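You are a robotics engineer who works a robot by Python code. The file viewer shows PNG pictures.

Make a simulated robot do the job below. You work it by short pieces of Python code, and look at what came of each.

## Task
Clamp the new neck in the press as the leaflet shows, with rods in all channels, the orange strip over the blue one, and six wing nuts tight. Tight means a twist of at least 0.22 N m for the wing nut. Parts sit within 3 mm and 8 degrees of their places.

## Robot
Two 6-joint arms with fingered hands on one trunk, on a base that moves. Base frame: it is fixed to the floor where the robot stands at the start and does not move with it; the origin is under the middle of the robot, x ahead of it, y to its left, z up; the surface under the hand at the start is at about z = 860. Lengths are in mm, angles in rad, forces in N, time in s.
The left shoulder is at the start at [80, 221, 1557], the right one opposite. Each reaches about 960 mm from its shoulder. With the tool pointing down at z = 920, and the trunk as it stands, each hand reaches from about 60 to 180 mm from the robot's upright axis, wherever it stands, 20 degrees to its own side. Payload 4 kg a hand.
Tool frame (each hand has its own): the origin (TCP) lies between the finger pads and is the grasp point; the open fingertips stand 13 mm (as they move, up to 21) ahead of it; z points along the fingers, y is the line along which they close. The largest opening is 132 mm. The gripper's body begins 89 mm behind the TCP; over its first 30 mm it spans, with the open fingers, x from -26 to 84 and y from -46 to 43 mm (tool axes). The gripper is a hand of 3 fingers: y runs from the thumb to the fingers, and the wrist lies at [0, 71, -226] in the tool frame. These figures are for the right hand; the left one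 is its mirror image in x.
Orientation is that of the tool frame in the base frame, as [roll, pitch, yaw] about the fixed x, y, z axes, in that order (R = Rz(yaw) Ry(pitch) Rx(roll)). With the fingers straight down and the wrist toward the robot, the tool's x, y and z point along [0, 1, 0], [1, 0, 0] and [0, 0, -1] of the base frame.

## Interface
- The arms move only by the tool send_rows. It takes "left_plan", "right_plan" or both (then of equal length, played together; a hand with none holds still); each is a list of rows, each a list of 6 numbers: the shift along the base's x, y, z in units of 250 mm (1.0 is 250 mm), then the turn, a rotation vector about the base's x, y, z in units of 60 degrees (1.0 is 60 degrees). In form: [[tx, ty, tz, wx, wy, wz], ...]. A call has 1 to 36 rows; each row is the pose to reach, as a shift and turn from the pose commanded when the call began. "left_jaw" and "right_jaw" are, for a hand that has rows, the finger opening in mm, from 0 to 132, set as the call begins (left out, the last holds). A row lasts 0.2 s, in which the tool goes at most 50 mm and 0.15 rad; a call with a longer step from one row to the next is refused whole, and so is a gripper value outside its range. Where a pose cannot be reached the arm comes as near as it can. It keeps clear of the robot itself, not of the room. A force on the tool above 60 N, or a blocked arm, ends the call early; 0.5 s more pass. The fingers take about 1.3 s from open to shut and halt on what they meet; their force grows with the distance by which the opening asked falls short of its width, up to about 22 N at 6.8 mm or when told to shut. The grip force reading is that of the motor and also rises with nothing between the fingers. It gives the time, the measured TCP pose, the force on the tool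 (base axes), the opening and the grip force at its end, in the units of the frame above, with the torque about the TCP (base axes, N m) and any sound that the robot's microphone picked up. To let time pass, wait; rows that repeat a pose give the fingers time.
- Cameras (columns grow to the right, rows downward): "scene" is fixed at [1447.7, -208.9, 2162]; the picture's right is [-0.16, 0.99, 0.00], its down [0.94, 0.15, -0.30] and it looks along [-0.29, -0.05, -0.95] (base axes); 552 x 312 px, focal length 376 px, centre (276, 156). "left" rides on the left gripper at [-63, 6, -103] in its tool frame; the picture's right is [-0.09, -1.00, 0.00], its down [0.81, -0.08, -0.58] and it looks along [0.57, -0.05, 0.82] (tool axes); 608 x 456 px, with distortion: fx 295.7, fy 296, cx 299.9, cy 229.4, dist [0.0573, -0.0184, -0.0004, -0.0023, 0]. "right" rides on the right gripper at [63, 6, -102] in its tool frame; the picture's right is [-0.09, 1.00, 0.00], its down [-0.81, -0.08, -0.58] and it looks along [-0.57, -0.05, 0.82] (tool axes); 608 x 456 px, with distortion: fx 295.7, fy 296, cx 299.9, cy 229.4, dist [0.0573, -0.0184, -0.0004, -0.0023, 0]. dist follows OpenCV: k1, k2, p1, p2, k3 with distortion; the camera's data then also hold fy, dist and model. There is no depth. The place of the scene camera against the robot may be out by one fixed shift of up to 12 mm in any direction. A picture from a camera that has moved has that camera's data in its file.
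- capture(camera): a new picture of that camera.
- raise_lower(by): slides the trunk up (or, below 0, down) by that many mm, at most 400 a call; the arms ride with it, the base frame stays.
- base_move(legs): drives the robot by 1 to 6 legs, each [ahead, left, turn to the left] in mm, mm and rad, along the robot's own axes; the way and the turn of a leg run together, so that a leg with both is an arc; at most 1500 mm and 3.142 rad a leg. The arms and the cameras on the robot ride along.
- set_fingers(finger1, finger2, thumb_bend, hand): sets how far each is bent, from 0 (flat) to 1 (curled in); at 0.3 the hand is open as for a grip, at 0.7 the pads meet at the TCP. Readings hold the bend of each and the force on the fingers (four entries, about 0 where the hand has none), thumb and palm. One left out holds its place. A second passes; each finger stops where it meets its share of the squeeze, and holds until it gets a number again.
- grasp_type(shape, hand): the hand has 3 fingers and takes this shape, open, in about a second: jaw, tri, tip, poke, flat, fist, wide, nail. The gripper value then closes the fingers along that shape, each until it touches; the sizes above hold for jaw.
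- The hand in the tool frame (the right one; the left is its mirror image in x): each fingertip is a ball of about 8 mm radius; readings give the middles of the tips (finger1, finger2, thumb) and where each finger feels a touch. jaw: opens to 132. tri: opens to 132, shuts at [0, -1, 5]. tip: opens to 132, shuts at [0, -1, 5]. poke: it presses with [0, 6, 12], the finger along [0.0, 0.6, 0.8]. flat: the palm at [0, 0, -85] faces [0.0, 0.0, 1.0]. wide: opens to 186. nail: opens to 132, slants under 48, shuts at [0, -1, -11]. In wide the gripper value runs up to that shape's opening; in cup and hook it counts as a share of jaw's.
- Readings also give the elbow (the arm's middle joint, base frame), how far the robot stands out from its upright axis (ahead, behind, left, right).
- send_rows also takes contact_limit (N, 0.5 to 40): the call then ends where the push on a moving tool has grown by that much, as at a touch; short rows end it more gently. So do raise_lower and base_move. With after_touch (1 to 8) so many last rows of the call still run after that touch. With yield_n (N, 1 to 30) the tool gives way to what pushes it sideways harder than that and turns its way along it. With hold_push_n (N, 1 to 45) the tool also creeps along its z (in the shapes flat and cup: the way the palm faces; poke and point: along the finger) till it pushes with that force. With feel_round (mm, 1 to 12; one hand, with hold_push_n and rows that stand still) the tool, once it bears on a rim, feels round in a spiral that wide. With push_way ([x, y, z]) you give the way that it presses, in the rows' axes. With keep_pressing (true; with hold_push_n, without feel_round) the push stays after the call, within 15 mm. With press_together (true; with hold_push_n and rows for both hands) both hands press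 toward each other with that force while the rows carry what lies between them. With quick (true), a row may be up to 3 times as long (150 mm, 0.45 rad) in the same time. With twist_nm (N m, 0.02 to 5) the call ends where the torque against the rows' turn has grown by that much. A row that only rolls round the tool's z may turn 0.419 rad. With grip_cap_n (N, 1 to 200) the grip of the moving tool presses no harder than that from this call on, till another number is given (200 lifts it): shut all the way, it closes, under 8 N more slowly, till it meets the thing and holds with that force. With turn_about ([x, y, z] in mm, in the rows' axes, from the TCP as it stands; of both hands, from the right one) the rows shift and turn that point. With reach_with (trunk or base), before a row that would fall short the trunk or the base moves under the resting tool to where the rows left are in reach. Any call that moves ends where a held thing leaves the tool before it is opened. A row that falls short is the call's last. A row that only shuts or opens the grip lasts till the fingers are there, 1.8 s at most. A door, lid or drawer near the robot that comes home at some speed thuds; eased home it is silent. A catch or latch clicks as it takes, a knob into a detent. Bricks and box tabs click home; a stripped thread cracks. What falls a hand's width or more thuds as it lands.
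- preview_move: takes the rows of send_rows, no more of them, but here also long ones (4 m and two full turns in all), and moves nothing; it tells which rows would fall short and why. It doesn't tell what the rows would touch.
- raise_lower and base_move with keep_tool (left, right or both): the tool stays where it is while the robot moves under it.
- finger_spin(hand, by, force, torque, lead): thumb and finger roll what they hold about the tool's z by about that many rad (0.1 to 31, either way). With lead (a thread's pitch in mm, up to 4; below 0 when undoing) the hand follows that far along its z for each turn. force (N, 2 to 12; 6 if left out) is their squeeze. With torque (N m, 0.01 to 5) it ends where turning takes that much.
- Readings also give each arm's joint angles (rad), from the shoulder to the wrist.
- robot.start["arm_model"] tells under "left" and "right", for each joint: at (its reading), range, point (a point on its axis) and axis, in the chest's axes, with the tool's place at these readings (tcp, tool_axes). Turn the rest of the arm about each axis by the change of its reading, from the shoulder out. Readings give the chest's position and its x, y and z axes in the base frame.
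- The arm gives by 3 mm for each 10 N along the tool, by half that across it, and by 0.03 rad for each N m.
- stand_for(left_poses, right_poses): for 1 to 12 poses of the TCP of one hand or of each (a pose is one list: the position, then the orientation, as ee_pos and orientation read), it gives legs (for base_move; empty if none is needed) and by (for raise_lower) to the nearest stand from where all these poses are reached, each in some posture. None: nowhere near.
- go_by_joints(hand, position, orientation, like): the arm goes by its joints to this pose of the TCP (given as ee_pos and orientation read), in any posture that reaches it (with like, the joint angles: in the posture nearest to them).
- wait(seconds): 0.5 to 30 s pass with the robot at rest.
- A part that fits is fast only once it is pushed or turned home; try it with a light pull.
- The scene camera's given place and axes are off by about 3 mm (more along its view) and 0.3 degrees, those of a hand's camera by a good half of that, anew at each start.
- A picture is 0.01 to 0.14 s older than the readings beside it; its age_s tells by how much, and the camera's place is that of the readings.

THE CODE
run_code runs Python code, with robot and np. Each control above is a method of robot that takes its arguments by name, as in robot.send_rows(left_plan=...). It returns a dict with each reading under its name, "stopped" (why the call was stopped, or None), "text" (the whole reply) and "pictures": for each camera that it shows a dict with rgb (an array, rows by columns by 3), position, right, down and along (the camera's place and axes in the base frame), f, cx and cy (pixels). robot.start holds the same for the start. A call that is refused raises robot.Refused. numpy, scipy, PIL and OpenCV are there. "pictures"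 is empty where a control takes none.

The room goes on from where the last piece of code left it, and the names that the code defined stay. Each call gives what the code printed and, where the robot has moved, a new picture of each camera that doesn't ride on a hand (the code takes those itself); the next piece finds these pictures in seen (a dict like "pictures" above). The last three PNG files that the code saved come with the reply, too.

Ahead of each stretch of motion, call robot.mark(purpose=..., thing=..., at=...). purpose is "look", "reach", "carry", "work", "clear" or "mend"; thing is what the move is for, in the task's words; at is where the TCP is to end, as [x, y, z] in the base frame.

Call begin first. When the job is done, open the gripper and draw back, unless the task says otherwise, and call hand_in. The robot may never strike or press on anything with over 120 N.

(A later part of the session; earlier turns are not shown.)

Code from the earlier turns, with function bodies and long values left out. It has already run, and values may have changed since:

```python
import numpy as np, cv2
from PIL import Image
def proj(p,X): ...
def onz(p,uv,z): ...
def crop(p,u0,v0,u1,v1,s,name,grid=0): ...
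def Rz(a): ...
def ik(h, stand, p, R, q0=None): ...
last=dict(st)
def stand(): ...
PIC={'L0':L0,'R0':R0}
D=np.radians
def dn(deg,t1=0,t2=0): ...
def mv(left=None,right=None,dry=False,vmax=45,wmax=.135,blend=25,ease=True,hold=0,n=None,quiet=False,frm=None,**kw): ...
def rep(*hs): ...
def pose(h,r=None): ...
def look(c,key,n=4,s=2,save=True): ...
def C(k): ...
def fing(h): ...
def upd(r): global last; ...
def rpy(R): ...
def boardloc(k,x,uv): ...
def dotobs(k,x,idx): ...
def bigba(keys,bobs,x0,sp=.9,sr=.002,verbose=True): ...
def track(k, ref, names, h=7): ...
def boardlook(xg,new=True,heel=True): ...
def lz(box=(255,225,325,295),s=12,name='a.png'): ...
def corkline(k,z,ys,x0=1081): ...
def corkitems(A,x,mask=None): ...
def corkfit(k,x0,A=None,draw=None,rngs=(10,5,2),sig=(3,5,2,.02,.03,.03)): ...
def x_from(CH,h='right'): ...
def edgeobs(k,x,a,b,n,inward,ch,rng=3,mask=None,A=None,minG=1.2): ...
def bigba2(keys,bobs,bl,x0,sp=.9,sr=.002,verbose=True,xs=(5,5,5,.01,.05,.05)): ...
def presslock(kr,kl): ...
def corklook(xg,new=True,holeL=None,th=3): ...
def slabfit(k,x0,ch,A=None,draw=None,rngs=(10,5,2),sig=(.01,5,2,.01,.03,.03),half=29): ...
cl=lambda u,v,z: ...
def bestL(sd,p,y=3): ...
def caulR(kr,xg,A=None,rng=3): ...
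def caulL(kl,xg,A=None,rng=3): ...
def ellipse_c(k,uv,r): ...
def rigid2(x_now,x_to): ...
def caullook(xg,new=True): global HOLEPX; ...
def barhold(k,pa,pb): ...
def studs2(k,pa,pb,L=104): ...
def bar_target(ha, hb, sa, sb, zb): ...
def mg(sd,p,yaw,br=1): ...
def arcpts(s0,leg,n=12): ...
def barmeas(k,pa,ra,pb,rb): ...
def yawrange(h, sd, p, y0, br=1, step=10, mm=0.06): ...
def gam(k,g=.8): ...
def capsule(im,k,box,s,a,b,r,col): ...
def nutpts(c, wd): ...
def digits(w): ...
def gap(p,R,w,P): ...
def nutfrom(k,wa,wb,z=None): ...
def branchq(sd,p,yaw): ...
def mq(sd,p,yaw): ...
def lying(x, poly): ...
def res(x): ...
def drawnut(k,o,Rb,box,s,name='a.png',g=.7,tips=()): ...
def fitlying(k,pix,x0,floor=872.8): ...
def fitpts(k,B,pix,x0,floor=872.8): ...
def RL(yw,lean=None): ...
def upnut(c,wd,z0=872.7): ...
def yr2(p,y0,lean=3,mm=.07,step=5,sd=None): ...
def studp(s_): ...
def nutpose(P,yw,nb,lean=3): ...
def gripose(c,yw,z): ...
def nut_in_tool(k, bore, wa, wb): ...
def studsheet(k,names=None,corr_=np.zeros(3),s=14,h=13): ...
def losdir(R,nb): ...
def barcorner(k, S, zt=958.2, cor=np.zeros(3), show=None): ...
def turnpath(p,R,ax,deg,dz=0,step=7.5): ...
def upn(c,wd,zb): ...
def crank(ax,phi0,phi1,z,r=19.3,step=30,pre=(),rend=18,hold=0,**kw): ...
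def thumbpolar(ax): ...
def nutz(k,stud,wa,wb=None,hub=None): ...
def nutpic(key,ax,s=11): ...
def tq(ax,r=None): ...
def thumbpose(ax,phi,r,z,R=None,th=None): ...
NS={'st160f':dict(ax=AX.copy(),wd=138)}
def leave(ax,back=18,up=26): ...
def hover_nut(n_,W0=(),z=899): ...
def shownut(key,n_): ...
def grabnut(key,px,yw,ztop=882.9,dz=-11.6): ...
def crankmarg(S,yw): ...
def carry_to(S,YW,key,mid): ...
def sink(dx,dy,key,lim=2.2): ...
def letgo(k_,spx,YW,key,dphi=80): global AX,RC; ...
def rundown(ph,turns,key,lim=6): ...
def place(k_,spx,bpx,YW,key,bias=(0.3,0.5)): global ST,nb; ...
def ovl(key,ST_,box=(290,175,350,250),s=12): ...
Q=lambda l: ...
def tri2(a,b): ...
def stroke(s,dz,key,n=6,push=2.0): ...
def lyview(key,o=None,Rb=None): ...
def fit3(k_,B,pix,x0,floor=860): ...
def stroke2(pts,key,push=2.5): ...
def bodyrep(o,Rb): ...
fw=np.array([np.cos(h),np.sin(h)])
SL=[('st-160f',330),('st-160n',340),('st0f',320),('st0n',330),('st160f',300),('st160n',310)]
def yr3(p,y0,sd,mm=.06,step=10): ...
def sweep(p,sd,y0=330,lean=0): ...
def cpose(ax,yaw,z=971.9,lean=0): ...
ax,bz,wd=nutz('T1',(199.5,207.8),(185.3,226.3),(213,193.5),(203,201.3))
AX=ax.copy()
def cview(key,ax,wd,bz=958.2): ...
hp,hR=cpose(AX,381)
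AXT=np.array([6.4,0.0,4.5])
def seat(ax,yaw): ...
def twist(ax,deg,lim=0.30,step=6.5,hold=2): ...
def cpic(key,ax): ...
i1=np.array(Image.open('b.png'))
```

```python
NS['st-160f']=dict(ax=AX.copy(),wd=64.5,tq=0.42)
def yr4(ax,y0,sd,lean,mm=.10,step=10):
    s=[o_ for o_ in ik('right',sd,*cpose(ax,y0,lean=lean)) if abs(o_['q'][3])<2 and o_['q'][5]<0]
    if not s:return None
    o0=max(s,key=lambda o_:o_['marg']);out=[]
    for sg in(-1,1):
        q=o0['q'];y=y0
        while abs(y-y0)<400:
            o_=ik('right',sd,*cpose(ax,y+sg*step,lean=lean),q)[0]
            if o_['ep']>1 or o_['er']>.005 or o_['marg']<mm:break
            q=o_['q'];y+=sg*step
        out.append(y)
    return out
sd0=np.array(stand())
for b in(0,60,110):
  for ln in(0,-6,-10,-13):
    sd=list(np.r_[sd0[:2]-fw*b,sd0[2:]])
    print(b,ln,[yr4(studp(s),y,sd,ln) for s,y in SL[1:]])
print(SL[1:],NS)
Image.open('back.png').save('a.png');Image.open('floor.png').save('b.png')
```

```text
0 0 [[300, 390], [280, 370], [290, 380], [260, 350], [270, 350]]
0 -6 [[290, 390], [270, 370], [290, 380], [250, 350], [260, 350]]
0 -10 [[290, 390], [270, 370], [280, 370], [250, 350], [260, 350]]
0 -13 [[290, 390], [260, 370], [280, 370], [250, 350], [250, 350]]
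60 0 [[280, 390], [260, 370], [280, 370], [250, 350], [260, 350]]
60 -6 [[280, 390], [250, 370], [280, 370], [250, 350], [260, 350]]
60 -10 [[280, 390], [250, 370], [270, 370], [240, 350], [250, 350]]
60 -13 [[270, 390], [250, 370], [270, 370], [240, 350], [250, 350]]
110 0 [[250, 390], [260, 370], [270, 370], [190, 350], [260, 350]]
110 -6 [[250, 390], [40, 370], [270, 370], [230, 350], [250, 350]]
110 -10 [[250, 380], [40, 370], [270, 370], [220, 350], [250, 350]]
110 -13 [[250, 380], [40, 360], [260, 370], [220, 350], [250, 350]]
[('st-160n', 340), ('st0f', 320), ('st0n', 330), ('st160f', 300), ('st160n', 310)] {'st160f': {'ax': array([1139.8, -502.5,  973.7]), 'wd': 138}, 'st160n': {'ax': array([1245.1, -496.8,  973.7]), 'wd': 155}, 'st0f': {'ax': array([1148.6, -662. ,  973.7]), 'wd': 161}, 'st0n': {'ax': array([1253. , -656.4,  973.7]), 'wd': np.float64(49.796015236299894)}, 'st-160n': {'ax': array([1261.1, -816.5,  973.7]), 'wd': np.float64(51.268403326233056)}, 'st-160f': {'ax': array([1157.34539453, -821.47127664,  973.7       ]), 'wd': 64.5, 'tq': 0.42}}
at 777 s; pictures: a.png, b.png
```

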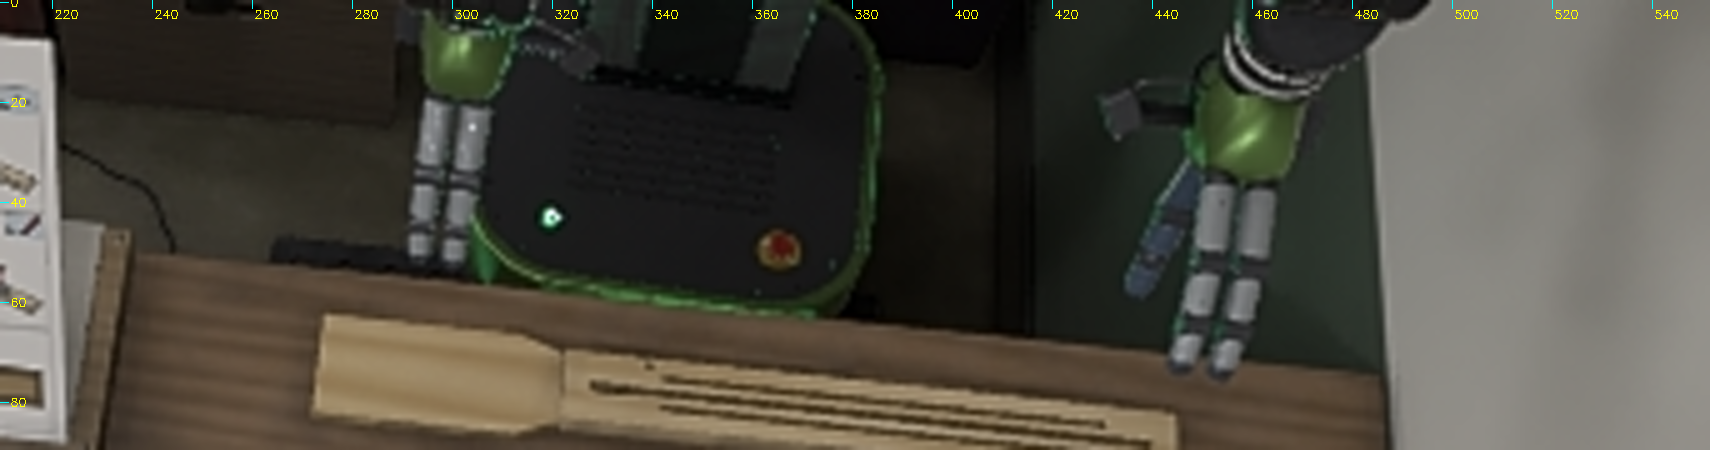

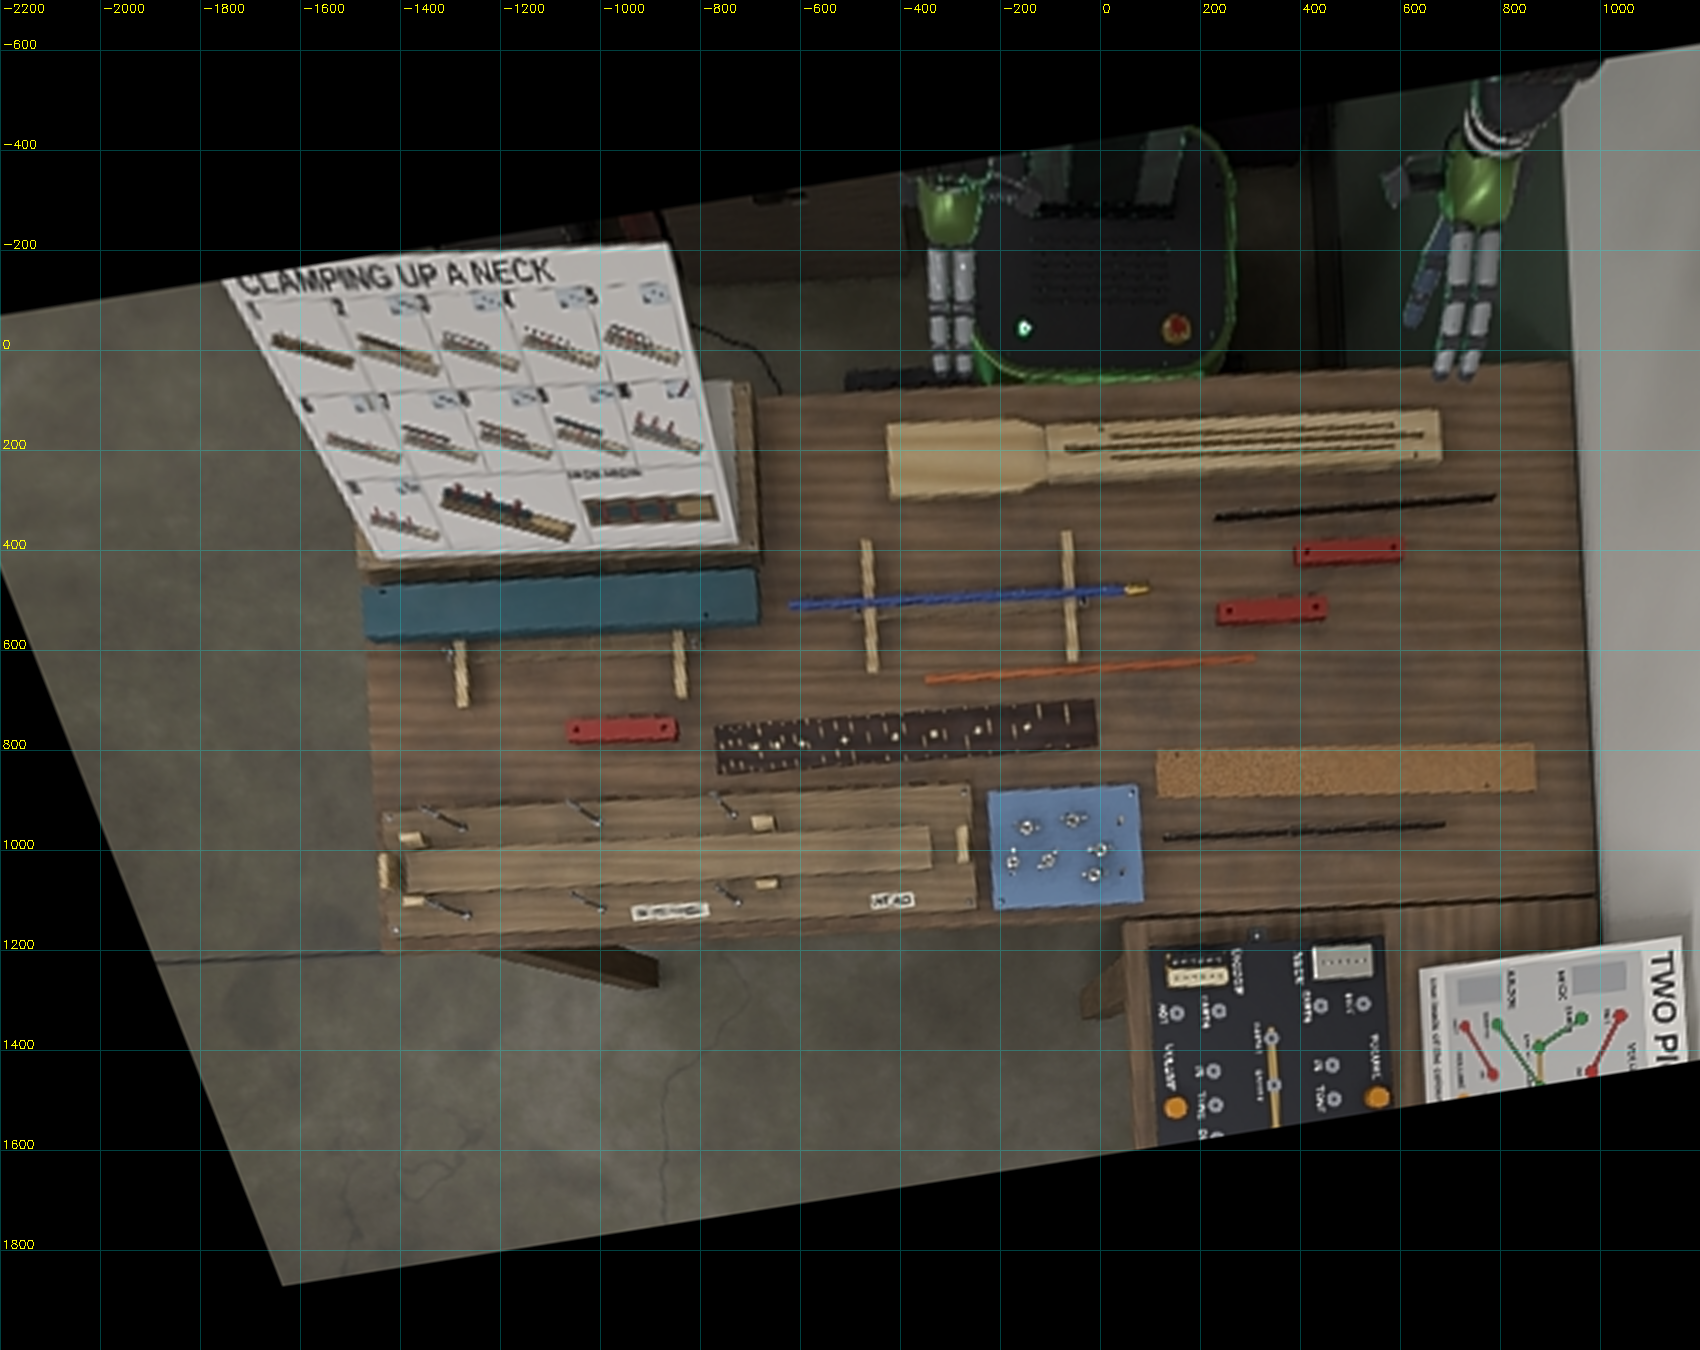

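```python
def minmarg(ax,sd,lean,y0,y1):
    s=[o_ for o_ in ik('right',sd,*cpose(ax,y0,lean=lean)) if abs(o_['q'][3])<2 and o_['q'][5]<0]
    if not s:return None
    q=max(s,key=lambda o_:o_['marg'])['q'];m5=9;m3=9
    for y in range(y0,y1,-10):
        o_=ik('right',sd,*cpose(ax,y,lean=lean),q)[0];q=o_['q']
        if o_['ep']>1:return 'x'
        m5=min(m5,q[4]+2.007);m3=min(m3,q[2]-.035)
    return (round(float(m5),2),round(float(m3),2))
for s,y in SL[1:]:
    for ln in(0,-7):
        print(s,ln,[(b,minmarg(studp(s),list(np.r_[sd0[:2]-fw*b,sd0[2:]]),ln,y,110)) for b in range(80,300,20) if minmarg(studp(s),list(np.r_[sd0[:2]-fw*b,sd0[2:]]),ln,y,110) not in('x',None)])
Image.open('floorR.png').save('a.png')
vis=[]
for kk in PIC:
    try:
        A=PIC[kk];Xq=np.array([2200,-650,0.]);uv=proj(A,Xq)
        if np.all(np.isfinite(uv)) and 0<uv[0]<608 and 0<uv[1]<456 and (Xq-A['position'])@A['along']>0:vis.append((kk,A['position'].round().tolist(),uv.round().tolist()))
    except Exception:pass
print(vis)
```

```text
st-160n 0 [(100, (0.06, 0.37))]
st-160n -7 [(100, (0.01, 0.77)), (120, (0.08, 0.62)), (140, (0.18, 0.36))]
st0f 0 [(80, (0.05, 0.4))]
st0f -7 [(80, (0.01, 0.78)), (100, (0.08, 0.6)), (120, (0.22, 0.18))]
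st0n 0 [(180, (0.03, 0.45))]
st0n -7 [(180, (-0.0, 0.8)), (200, (0.07, 0.63)), (220, (0.19, 0.32))]
st160f 0 [(100, (0.0, 0.53))]
st160f -7 [(120, (0.05, 0.67)), (140, (0.16, 0.41))]
st160n 0 []
st160n -7 [(220, (0.04, 0.71)), (240, (0.14, 0.48))]
[('R0', [648.0, -173.0, 1169.0], [592.0, 107.0]), ('R1', [951.0, -138.0, 1159.0], [608.0, 148.0]), ('L2', [981.0, 276.0, 1402.0], [368.0, 287.0]), ('S0', [1448.0, -209.0, 2162.0], [164.0, 416.0]), ('L3', [1029.0, -557.0, 1400.0], [473.0, 193.0]), ('R6', [1033.0, -275.0, 1400.0], [575.0, 100.0]), ('R20', [1193.0, -420.0, 1121.0], [606.0, 80.0]), ('R24', [1194.0, -421.0, 1123.0], [602.0, 80.0]), ('R29', [1194.0, -420.0, 1122.0], [602.0, 80.0]), ('Rc1', [1024.0, 207.0, 1107.0], [498.0, 276.0]), ('Rp1', [1190.0, -6.0, 1107.0], [539.0, 203.0]), ('Rp2', [1143.0, 22.0, 1022.0], [539.0, 236.0]), ('Rp3', [1143.0, 28.0, 993.0], [543.0, 241.0]), ('Rp4', [1143.0, 27.0, 993.0], [543.0, 241.0]), ('Rp5', [1143.0, 28.0, 1010.0], [540.0, 239.0]), ('Rp6', [1143.0, 28.0, 1010.0], [540.0, 239.0]), ('Rp7', [1135.0, -473.0, 1044.0], [308.0, 256.0]), ('Rp8', [1131.0, -474.0, 1035.0], [308.0, 257.0]), ('Rp9', [1134.0, -475.0, 1028.0], [308.0, 258.0]), ('Rp10', [1134.0, -475.0, 1023.0], [308.0, 259.0]), ('Rp11', [1135.0, -475.0, 1023.0], [308.0, 258.0]), ('Rp12', [1202.0, 31.0, 1015.0], [524.0, 239.0]), ('Rp13', [1203.0, 31.0, 992.0], [527.0, 243.0]), ('Rp14', [1203.0, 31.0, 1018.0], [523.0, 239.0]), ('Rp15', [1120.0, -829.0, 1044.0], [449.0, 214.0]), ('Rp16', [1118.0, -827.0, 1036.0], [450.0, 215.0]), ('Rp17', [1120.0, -828.0, 1024.0], [451.0, 216.0]), ('Rp18', [1120.0, -828.0, 1024.0], [451.0, 216.0]), ('Rh1', [1192.0, -421.0, 1103.0], [607.0, 83.0]), ('Rk1', [1089.0, 336.0, 1040.0], [562.0, 261.0]), ('Rk2', [1084.0, 338.0, 984.0], [572.0, 270.0]), ('Rk3',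 [1084.0, 338.0, 980.0], [573.0, 272.0]), ('Rk4', [1084.0, 339.0, 980.0], [573.0, 272.0]), ('Rk5', [1085.0, 339.0, 979.0], [573.0, 271.0]), ('Rk6', [1079.0, 339.0, 979.0], [571.0, 272.0]), ('Rk7', [1079.0, 339.0, 980.0], [569.0, 273.0]), ('Rk8', [1081.0, 338.0, 993.0], [568.0, 271.0]), ('Rr4', [1146.0, -788.0, 1103.0], [337.0, 274.0]), ('Rr5', [1146.0, -817.0, 1095.0], [340.0, 274.0]), ('Rr6', [1145.0, -817.0, 1061.0], [340.0, 279.0]), ('Rs1', [890.0, 198.0, 1049.0], [606.0, 241.0]), ('Rs4', [1136.0, -628.0, 1104.0], [305.0, 276.0]), ('Rs5', [1137.0, -657.0, 1094.0], [307.0, 277.0]), ('Rs6', [1136.0, -658.0, 1061.0], [308.0, 282.0]), ('Rt4', [1129.0, -470.0, 1104.0], [274.0, 278.0]), ('Rt5', [1129.0, -497.0, 1096.0], [276.0, 278.0]), ('Rt6', [1128.0, -497.0, 1061.0], [276.0, 283.0]), ('N0', [1155.0, -85.0, 1179.0], [380.0, 274.0]), ('N1', [1151.0, -80.0, 1011.0], [388.0, 296.0]), ('N2', [1152.0, -80.0, 991.0], [391.0, 298.0]), ('N3', [1152.0, -79.0, 994.0], [391.0, 298.0]), ('N4', [1196.0, -64.0, 993.0], [583.0, 186.0]), ('N5', [1122.0, -65.0, 1013.0], [525.0, 240.0]), ('N6', [1122.0, -66.0, 1001.0], [527.0, 241.0]), ('N7', [1136.0, -62.0, 1001.0], [524.0, 242.0]), ('N8', [1112.0, -70.0, 1006.0], [530.0, 240.0]), ('N9', [1111.0, -72.0, 1005.0], [529.0, 240.0]), ('N10', [1120.0, -71.0, 1004.0], [529.0, 240.0]), ('N11', [1115.0, -65.0, 1008.0], [578.0, 207.0]), ('N12', [1116.0, -65.0, 1001.0], [578.0, 208.0]), ('N13', [1154.0, -61.0, 1025.0], [564.0, 206.0]), ('N14', [1098.0, -72.0, 1009.0], [550.0, 229.0]), ('N15', [1099.0, -72.0, 1003.0], [550.0, 230.0]), ('N16', [1108.0, -71.0, 1001.0], [547.0, 229.0]), ('N17', [1117.0, -68.0, 1000.0], [545.0, 230.0]), ('N18', [1124.0, -67.0, 998.0], [545.0, 231.0]), ('N19', [1136.0, -64.0, 1026.0], [537.0, 227.0])]
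at 777 s; pictures: a.png
```

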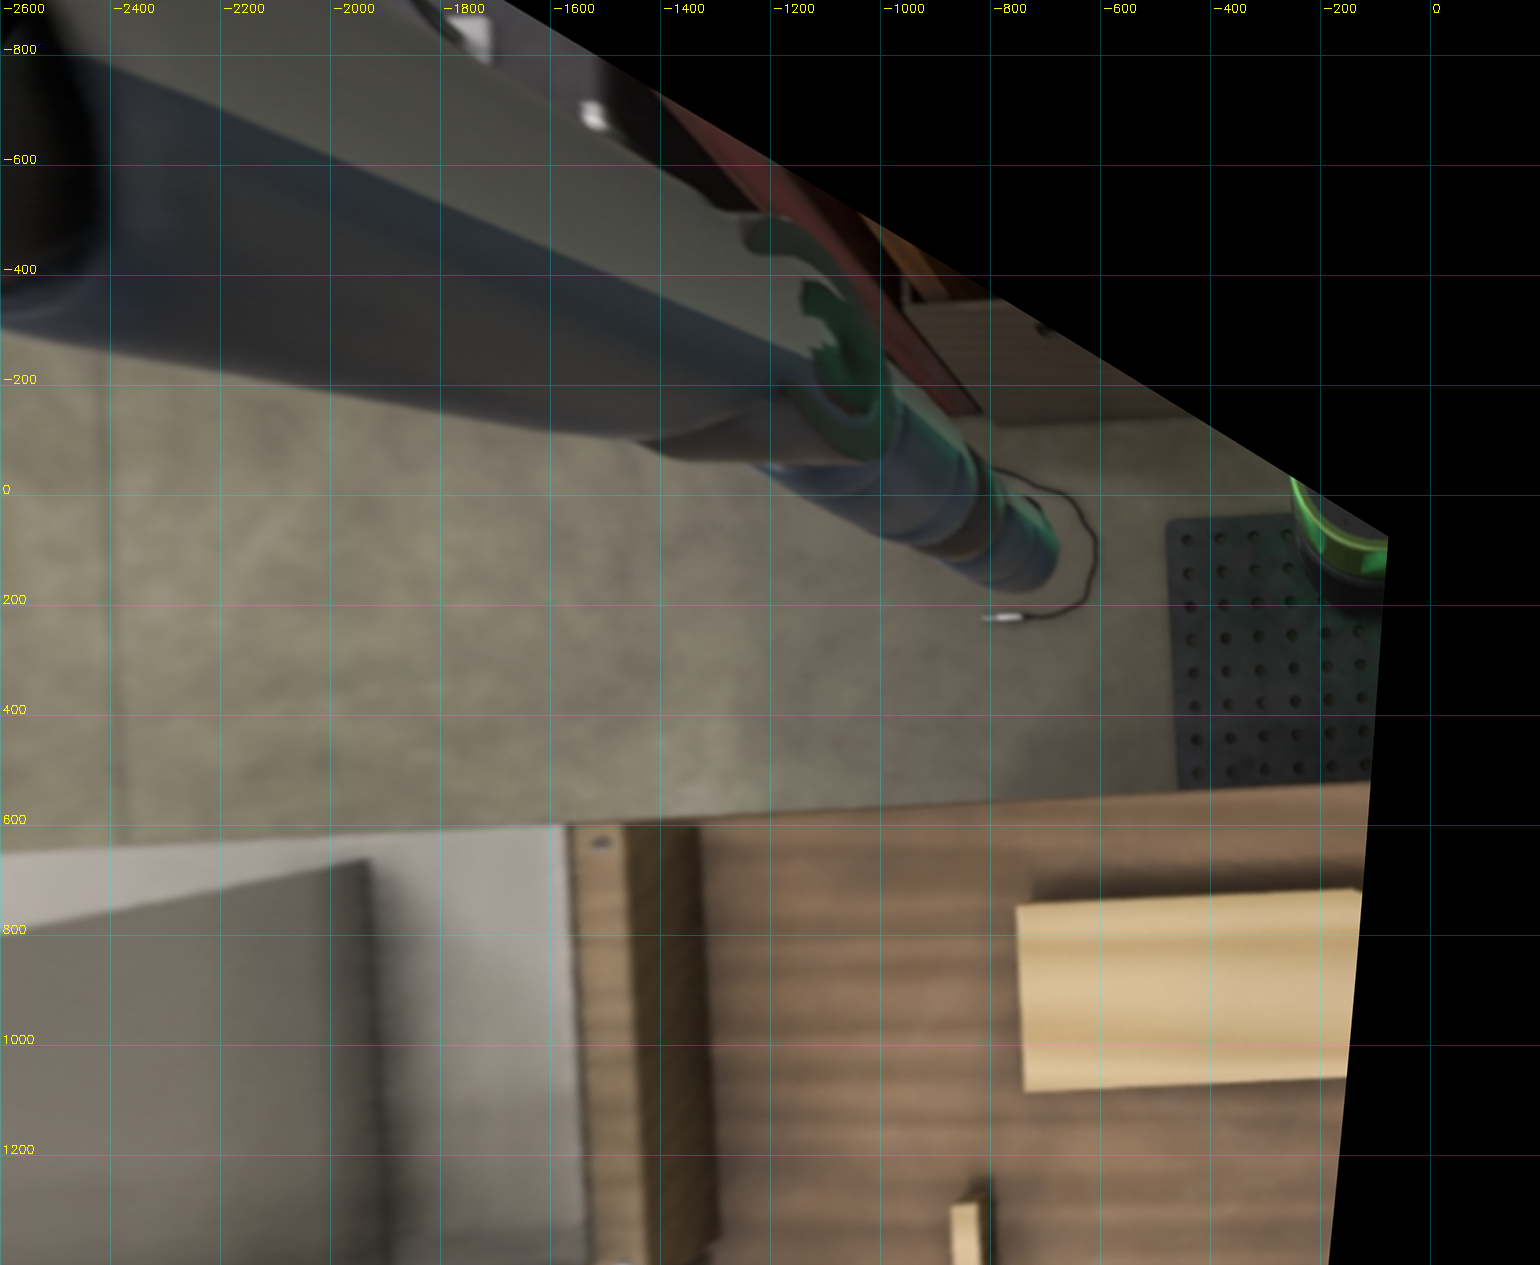

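```python
ims=[]
for kk in['L2','L3','R6','Rp15']:
    A=PIC[kk];im=gam(kk,.75)['rgb'].copy()
    cx,cy=1668+245,-665
    for t in np.linspace(0,6.28,80):
        X=np.array([cx+330*np.cos(t),cy+330*np.sin(t),0]);uv=proj(A,X)
        if np.all(np.isfinite(uv)):cv2.circle(im,(int(uv[0]),int(uv[1])),1,(255,0,0),-1)
    ims.append(im)
Image.fromarray(np.vstack([np.hstack(ims[:2]),np.hstack(ims[2:])])).save('a.png')
```

```text
at 777 s; pictures: a.png
```

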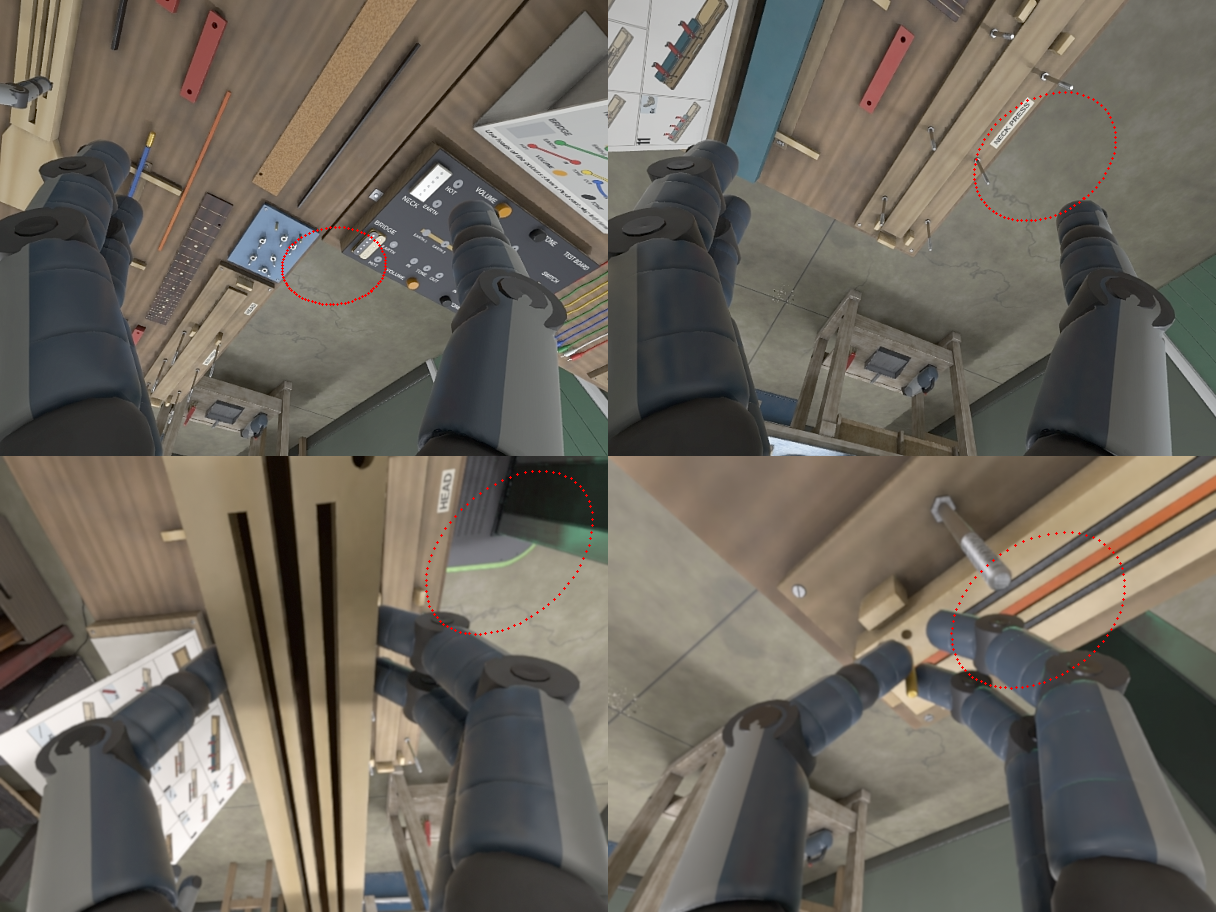

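```python
def unseat(back=13,up=30):
    p,R=pose('right');c=p+R@AXT;Q=Rz(D(back));q=c+Q@(p-c)
    return [(q,Q@R),(q+[0,0,up],Q@R)]
AXn=NS['st-160n']['ax'];RC=dn(322);tp=thumbpose(AXn,135,18,996,RC)[0]
robot.mark(purpose='clear',thing='wing nut',at=list(map(float,pose('right')[0]+[0,0,30])))
W=unseat();mv(right=[W[0],(W[1][0]-[0,0,6],W[1][1])],vmax=9,blend=2,quiet=True);rep('right');fing('right')
robot.mark(purpose='reach',thing='wing nut',at=list(map(float,tp)))
mv(right=[(tp+np.r_[fw*130,4],RC)],right_jaw=90,quiet=True);rep('right')
r=upd(robot.base_move(legs=[[-130,0,0]]));rep('right');fing('right')
nutpic('U1',AXn)
```

```text
>> ["right joints allow a turn about the tool's z of: [3.665, -2.269]"]
t 779.2 stopped None | stand [1667.4   -686.9     -3.054 1583.   ]
  right [1151.3 -821.9 1000.2] rd- [0.3 0.9 0.4] yaw -97.70 z [-0.002  0.004] F [0.6, -0.3, -0.6] T [0.0, -0.02, 0.02] w 9.8 g 0.0 q [-0.69  0.68  0.74 -0.44 -1.97 -0.72]
  tips [[11.9, 12.7, 4.5], [-11.7, 12.6, 4.9], [0.9, -14.4, 3.2]] ff [0.0, 0.0, 0.0, 0.0, 0.1, 0.0] touch None
  >> ["right joints allow a turn about the tool's z of: [4.712, -1.222]"]
t 781.7 stopped None | stand [1667.8   -686.7     -3.054 1583.1  ]
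  right [1162.8 -849.6 1005.3] rd- [-0.2 -0.3 -0.6] yaw -37.90 z [ 0.007 -0.004] F [-0.5, 0.7, -0.2] T [-0.02, 0.01, -0.01] w 90.6 g 0.0 q [-0.78  0.48  1.11 -0.69 -1.56 -1.61]
t 783.9 stopped None | stand [1795.2   -676.      -3.055 1582.3  ]
  right [1290.3 -837.3 1003.7] rd- [-0.  -0.2  0. ] yaw -37.95 z [ 0.004 -0.003] F [0.5, -0.4, 0.1] T [0.03, -0.01, -0.07] w 90.6 g 0.1 q [-0.78  0.47  1.11 -0.7  -1.55 -1.6 ]
  tips [[12.6, 52.9, 5.3], [-12.2, 51.8, 4.4], [0.4, -54.3, 5.0]] ff [0.1, 0.0, 0.0, 0.0, 0.0, 0.0] touch None
[227.61224702 186.78476475]
at 784 s; pictures: scene, b.png
```

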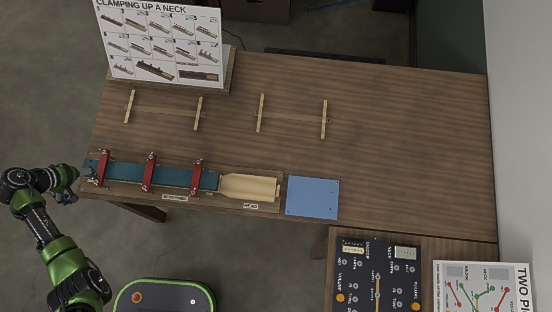

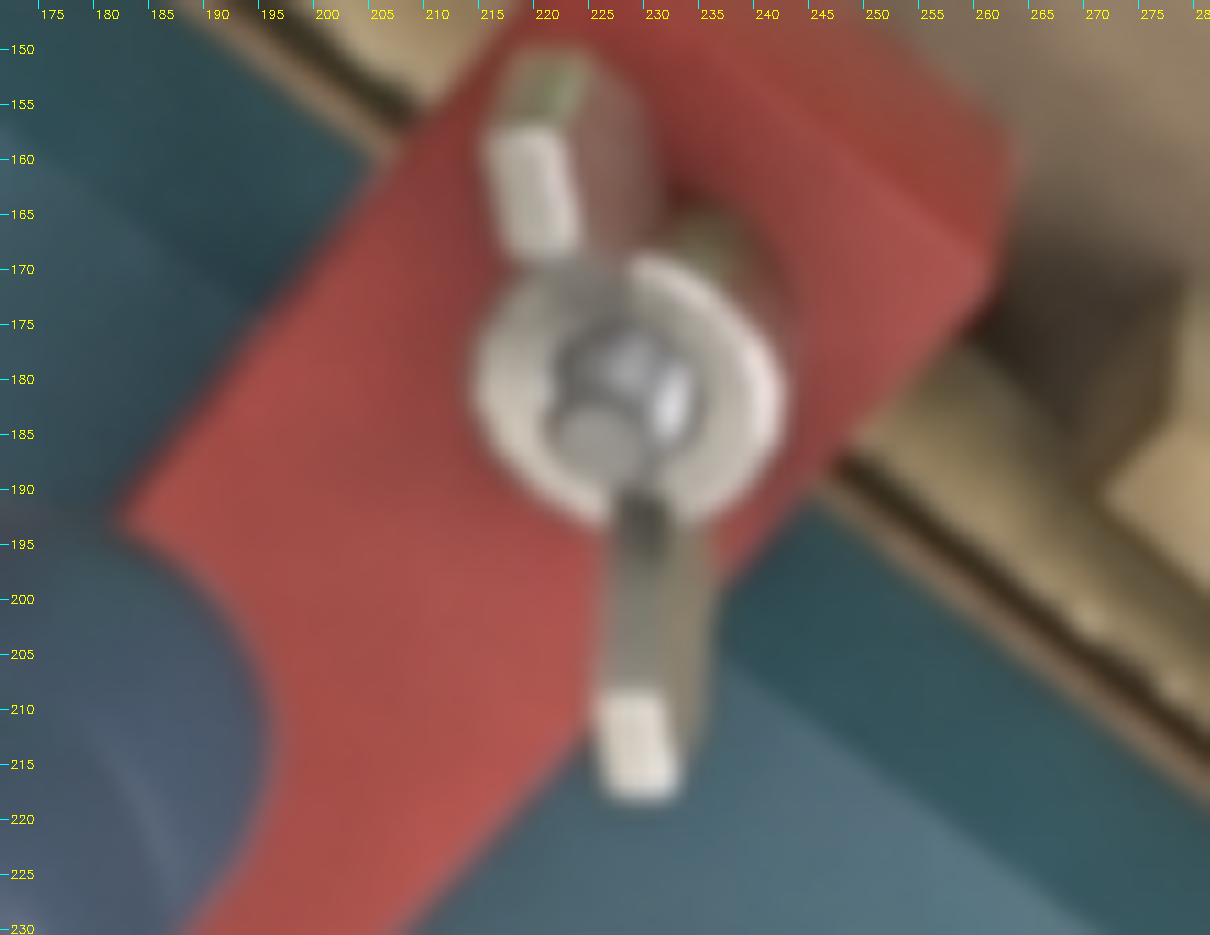

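```python
ax,bz,wd=nutz('U1',(226,186),(229.3,213.3),(219.7,163),(228.7,181))
AX=ax.copy();print(thumbpolar(AX))
robot.mark(purpose='work',thing='wing nut',at=list(map(float,thumbpose(AX,155,16.8,974.5,RC)[0])))
p,R=pose('right')
pre=[thumbpose(AX,133,17.8,988,R)[0],thumbpose(AX,128,17.3,980,R)[0],thumbpose(AX,120,16.8,974.7,R)[0]]
r=crank(AX,120,-205,974.5,r=16.6,step=28,pre=pre,rend=16.6,contact_limit=6)
print(thumbpolar(AX),tq(AX));nutpic('U2',AX)
```

```text
U1 axis [1260.86 -815.69  973.7 ] base z 959.21 dir 228.0 [-0.3 -0.4 -0.2 -0.  -0.6  0.1]
(np.float64(137.2), np.float64(17.8), np.float64(998.4))
t 786.6 stopped stopped in row 7 (right hand): the force on the tool changed by as much as was asked; the commanded pose now lies on the row's line, as far along as the tool got | stand [1798.1   -674.1     -3.054 1582.1  ]
  right [1313.  -834.4  980. ] rd- [0.3 0.1 1.3] yaw -37.92 z [ 0.001 -0.003] F [-3.3, 2.6, -0.9] T [-0.01, -0.02, 0.0] w 89.0 g 0.0 q [-0.81  0.43  1.1  -0.7  -1.53 -1.55]
  tips [[12.6, 52.9, 5.3], [-12.2, 51.8, 4.4], [-0.1, -55.4, 4.1]] ff [0.0, 0.0, 0.0, 0.0, 4.1, 0.1] touch [None, None, [-2.2, -48.4, 4.2]]
  >> ["stopped in row 7 (right hand): the force on the tool changed by as much as was asked; the commanded pose now lies on the row's line, as far along as the tool got"]
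(np.float64(61.2), np.float64(17.4), np.float64(975.8)) 0.074
[189.356386   243.72355837]
at 787 s; pictures: scene, b.png
```

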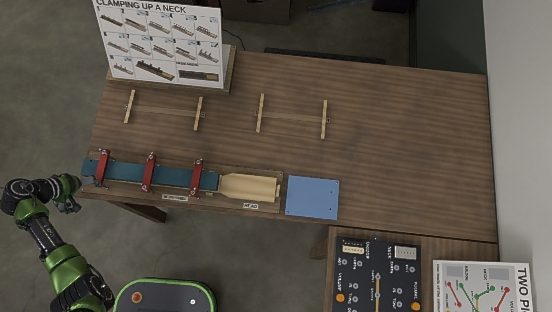

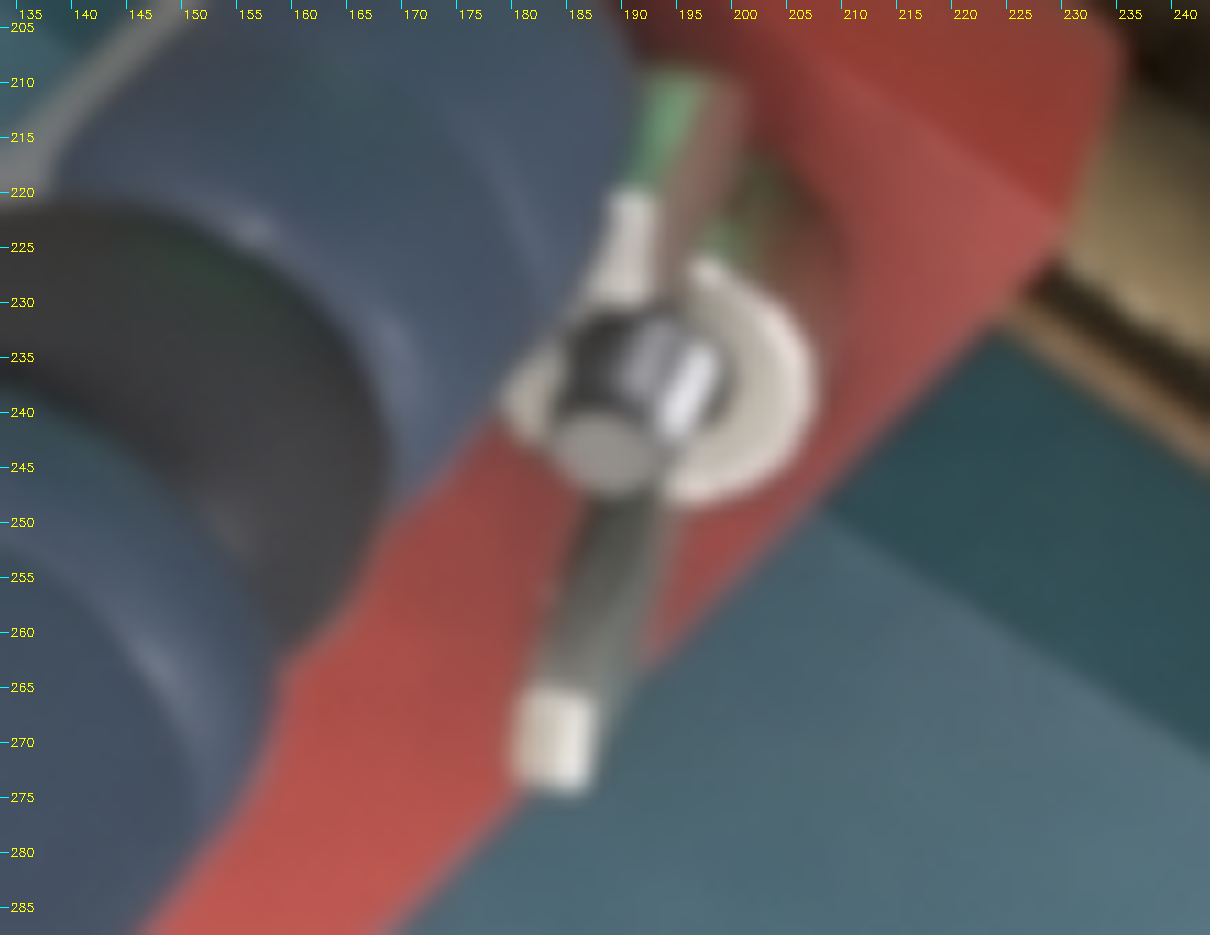

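```python
ax,bz,wd=nutz('U2',(188.3,243.5),(183.7,269.8),None,None)
AX=(ax+AX)/2
r=crank(AX,58,30,974.5,r=15.8,step=7,rend=15.8,contact_limit=7);print(thumbpolar(AX),tq(AX))
p,R=pose('right')
mv(right=[(p+[-2,4,1],R),(p+[-3,5,14],R),(p+[-8,8,27],R)],vmax=10,blend=3,hold=1,quiet=True);rep('right');fing('right')
nutpic('U3',AX)
```

```text
U2 axis [1260.63 -815.29  973.7 ] base z 959.44 dir 210.6 [0. 0.]
t 787.9 stopped None | stand [1797.1   -674.3     -3.055 1582.4  ]
  right [1317.1 -840.9  979.1] rd- [-0.   0.3  1. ] yaw -38.25 z [-0.001 -0.001] F [-4.0, 5.5, 0.2] T [0.01, 0.01, -0.15] w 90.3 g 0.1 q [-0.83  0.44  1.08 -0.7  -1.54 -1.53]
  tips [[12.6, 52.9, 5.3], [-12.2, 51.8, 4.4], [-0.1, -55.4, 4.1]] ff [0.1, 0.0, 0.1, 0.0, 6.4, 0.0] touch [None, None, [-5.5, -50.5, 1.8]]
(np.float64(34.5), np.float64(15.5), np.float64(975.0)) 0.058
  >> ["right joints allow a turn about the tool's z of: [0.873, -1.222]"]
t 789.4 stopped None | stand [1797.3   -673.5     -3.054 1582.2  ]
  right [1310.2 -834.9 1006.2] rd- [ 0.2 -0.3  0. ] yaw -37.86 z [ 0.001 -0.003] F [0.1, 0.1, -0.3] T [0.01, -0.03, 0.02] w 89.2 g 0.1 q [-0.81  0.43  1.18 -0.7  -1.59 -1.6 ]
  tips [[12.6, 52.9, 5.3], [-12.2, 51.8, 4.4], [-0.2, -54.6, 4.6]] ff [0.1, 0.0, 0.1, 0.0, 0.0, 0.1] touch None
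[206.23331017 209.65698338]
at 789 s; pictures: scene, b.png
```

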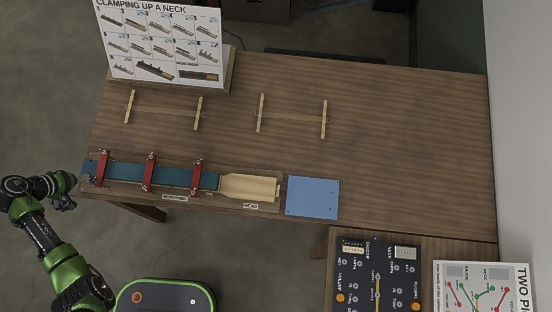

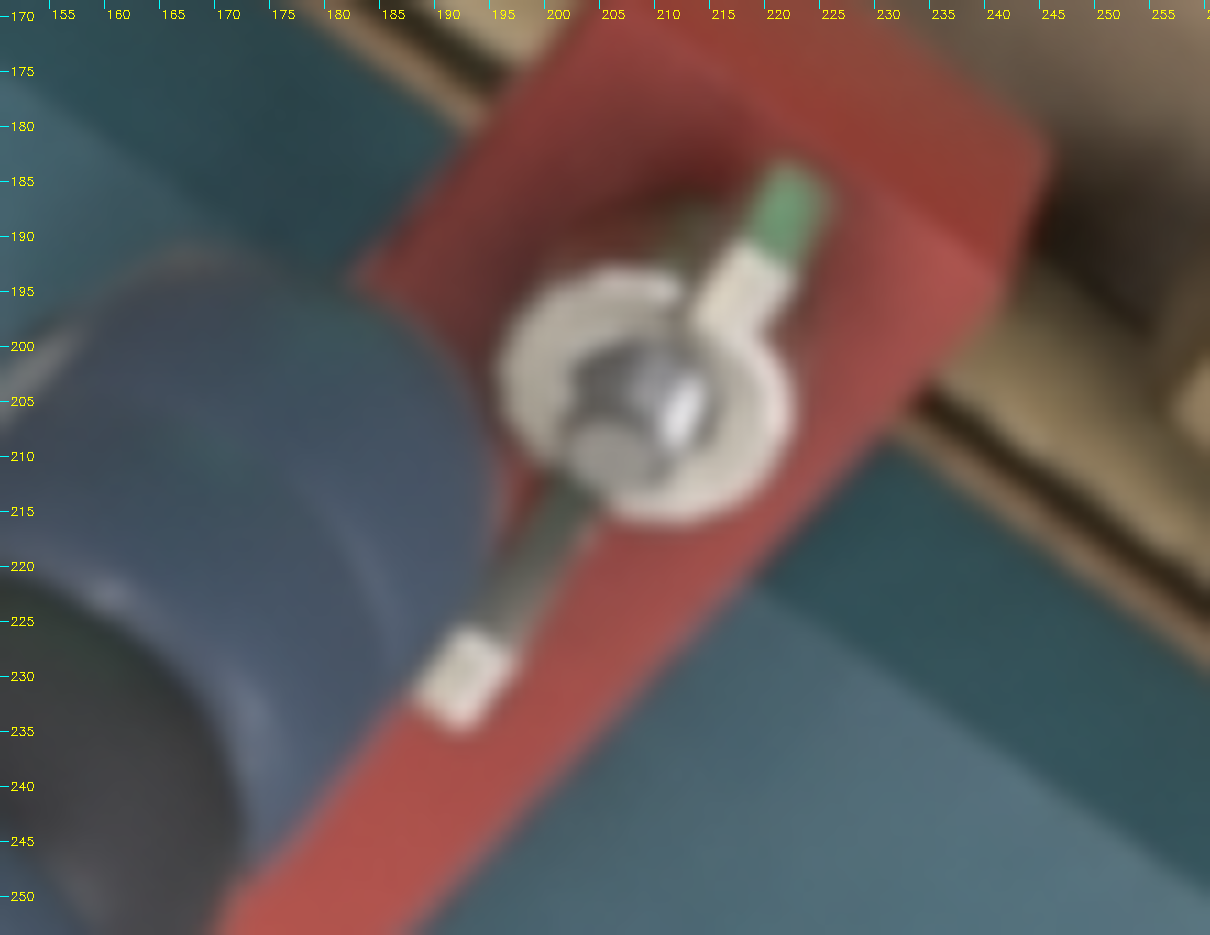

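```python
ax,bz,wd=nutz('U3',(206.3,209.8),(192.7,230.3),(218,195.5),(209.3,204.3))
def bestlean(ax,y0,y1=110):
    res={ln:minmarg(ax,stand(),ln,y0,y1) for ln in(0,-3,-5,-7,-9,-11)};print(res)
bestlean(ax,380)
for y in(380,385,390):
    print(y,[(x['q'].round(2),round(x['marg'],2)) for x in ik('right',stand(),*cpose(ax,y,lean=-7)) if abs(x['q'][3])<2])
for s in('st0f','st160f'):bestlean(studp(s),320)
```

```text
U3 axis [1260.7  -815.57  973.7 ] base z 959.14 dir 188.3 [-0.2 -0.6 -0.5  0.  -0.4  0.1]
{0: 'x', -3: 'x', -5: (0.16, 0.31), -7: (0.13, 0.5), -9: (0.11, 0.61), -11: (0.1, 0.7)}
380 [(array([-0.63,  0.41,  1.14, -0.23, -1.02, -2.7 ]), np.float64(0.3))]
385 [(array([-0.63,  0.41,  1.15, -0.18, -1.  , -2.81]), np.float64(0.19))]
390 [(array([-0.62,  0.4 ,  1.15, -0.12, -0.99, -2.92]), np.float64(0.08))]
{0: 'x', -3: 'x', -5: 'x', -7: 'x', -9: (0.26, 0.18), -11: (0.22, 0.44)}
{0: 'x', -3: 'x', -5: (0.12, 0.43), -7: (0.1, 0.56), -9: (0.09, 0.66), -11: (0.09, 0.74)}
at 789 s; pictures: none, as the robot has not moved
```

```python
AX=ax.copy()
def engage(ax,yaw,lean,bz,key,W0=()):
    hp,hR=cpose(ax,yaw,bz+13.7,lean)
    robot.mark(purpose='work',thing='wing nut',at=list(map(float,hp)))
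    mv(right=list(W0)+[(hp+[0,0,28],hR),(hp+[0,0,19],hR)],right_jaw=10.5,hold=1,blend=6);fing('right')
    cview(key,ax,yaw-22,bz)
def seat(ax,yaw,lean,bz):
    hp,hR=cpose(ax,yaw,bz+13.7,lean)
    mv(right=[(hp+[0,0,13],hR),(hp,hR)],vmax=5,blend=2,contact_limit=6,quiet=True);rep('right');fing('right')
engage(AX,387.5,-6,959.1,'U4')
```

```text
plan right n 12 minmarg 0.13 maxdq 0.15 elbowz 1246 err 0.0 q end [-0.63  0.39  1.23 -0.15 -1.04 -2.87] elbow [1565. -575. 1249.]
  >> ["right joints allow a turn about the tool's z of: [1.745, 0.0]"]
t 792.4 stopped None | stand [1797.3   -673.4     -3.054 1582.2  ]
  right [1263.6 -821.2  997.2] rd- [-0.3 -1.   0.7] yaw 27.50 z [0.095 0.041] F [0.1, -0.1, 0.4] T [-0.03, 0.02, -0.01] w 11.1 g 0.1 q [-0.62  0.38  1.24 -0.14 -1.04 -2.88]
  tips [[11.7, 13.0, 4.8], [-11.7, 13.0, 4.7], [0.0, -14.1, 3.7]] ff [0.1, 0.1, 0.0, 0.1, 0.0, 0.1] touch None
pred stud [293.5 171.2]
at 792 s; pictures: scene, a.png
```

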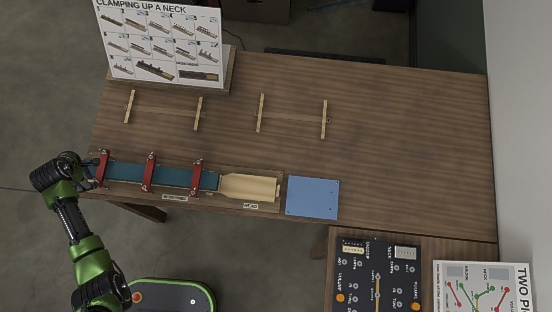

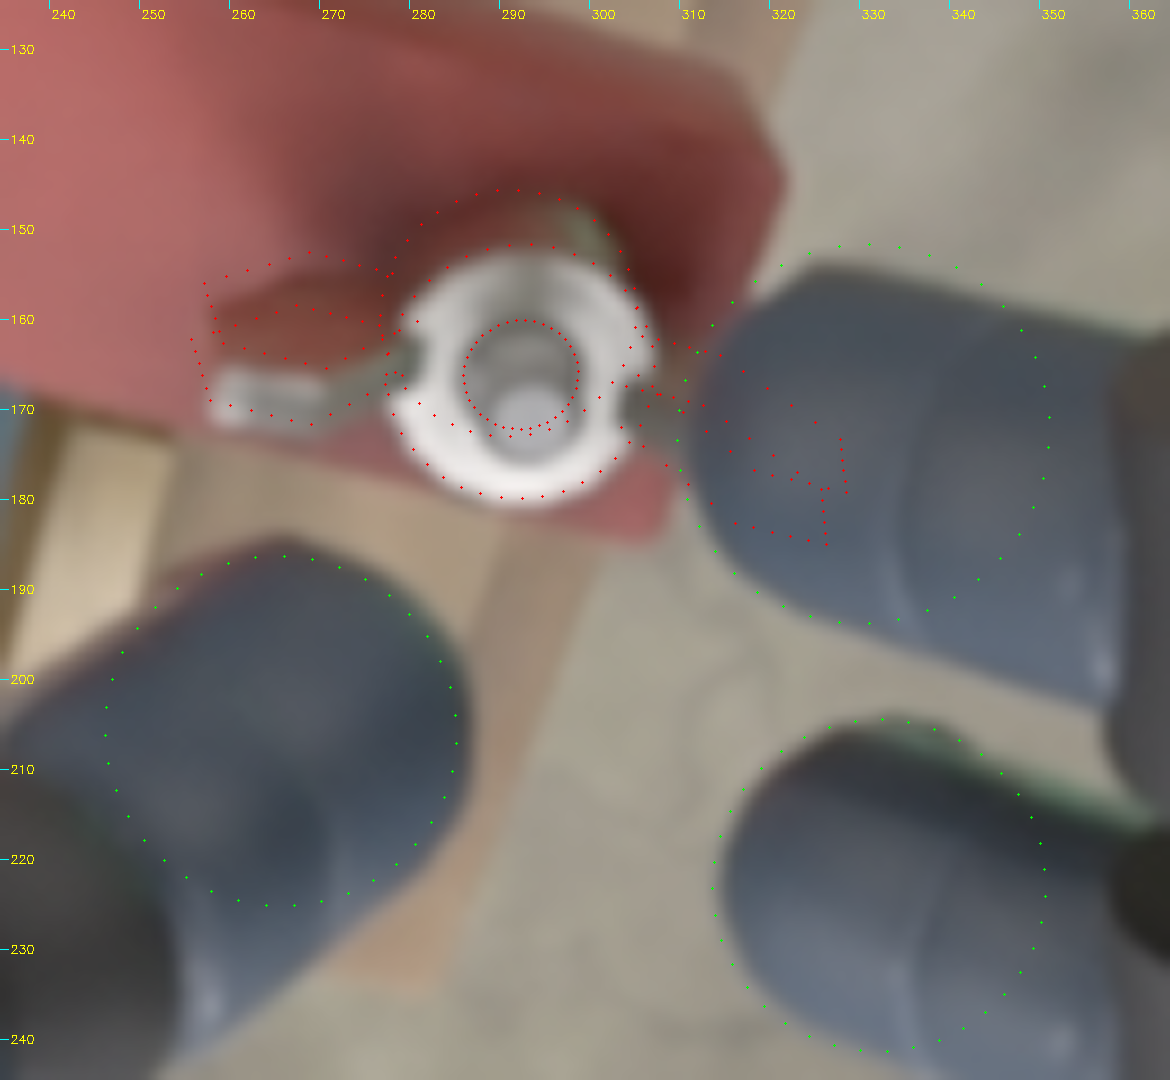

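```python
AX=onz(C('U4'),(293.7,171.9),973.7)
seat(AX,387.5,-6,959.1)
if not last['stopped']:
    twist(AX,225,lim=0.29,step=6.5,hold=1);cpic('U5',AX)
```

```text
>> ["right joints allow a turn about the tool's z of: [1.571, 0.0]"]
t 794.0 stopped None | stand [1797.2   -673.5     -3.054 1582.3  ]
  right [1262.8 -821.7  976.6] rd- [-0.  -0.5  0.3] yaw 27.47 z [0.095 0.051] F [0.4, -0.2, 0.5] T [-0.01, -0.02, -0.02] w 11.1 g 0.0 q [-0.62  0.39  1.17 -0.16 -0.99 -2.86]
  tips [[11.7, 13.0, 4.8], [-11.7, 13.0, 4.7], [0.0, -14.1, 3.7]] ff [0.3, 0.0, 0.0, 0.0, 0.2, 0.1] touch None
t 802.2 stopped None | stand [1797.3   -675.      -3.054 1582.8  ]
  right [1264.5 -811.2  975.7] rd- [ 0.3 -0.1 -0.5] yaw 162.92 z [-0.097  0.025] F [0.8, -0.5, -2.1] T [0.03, -0.01, 0.13] w 11.2 g 0.1 q [-0.52  0.64  0.76  0.47 -1.77  0.91]
  tips [[12.4, 13.8, 5.3], [-11.7, 13.0, 4.7], [0.0, -14.1, 3.7]] ff [5.7, 0.0, 0.1, 0.1, 6.5, 0.1] touch [[6.7, 13.5, 4.6], None, [7.2, -12.8, 4.1]]
  >> ["right joints allow a turn about the tool's z of: [1.92, -0.873]"]
twist 0.124
pred stud [303.5 194.8]
at 802 s; pictures: scene, b.png
```

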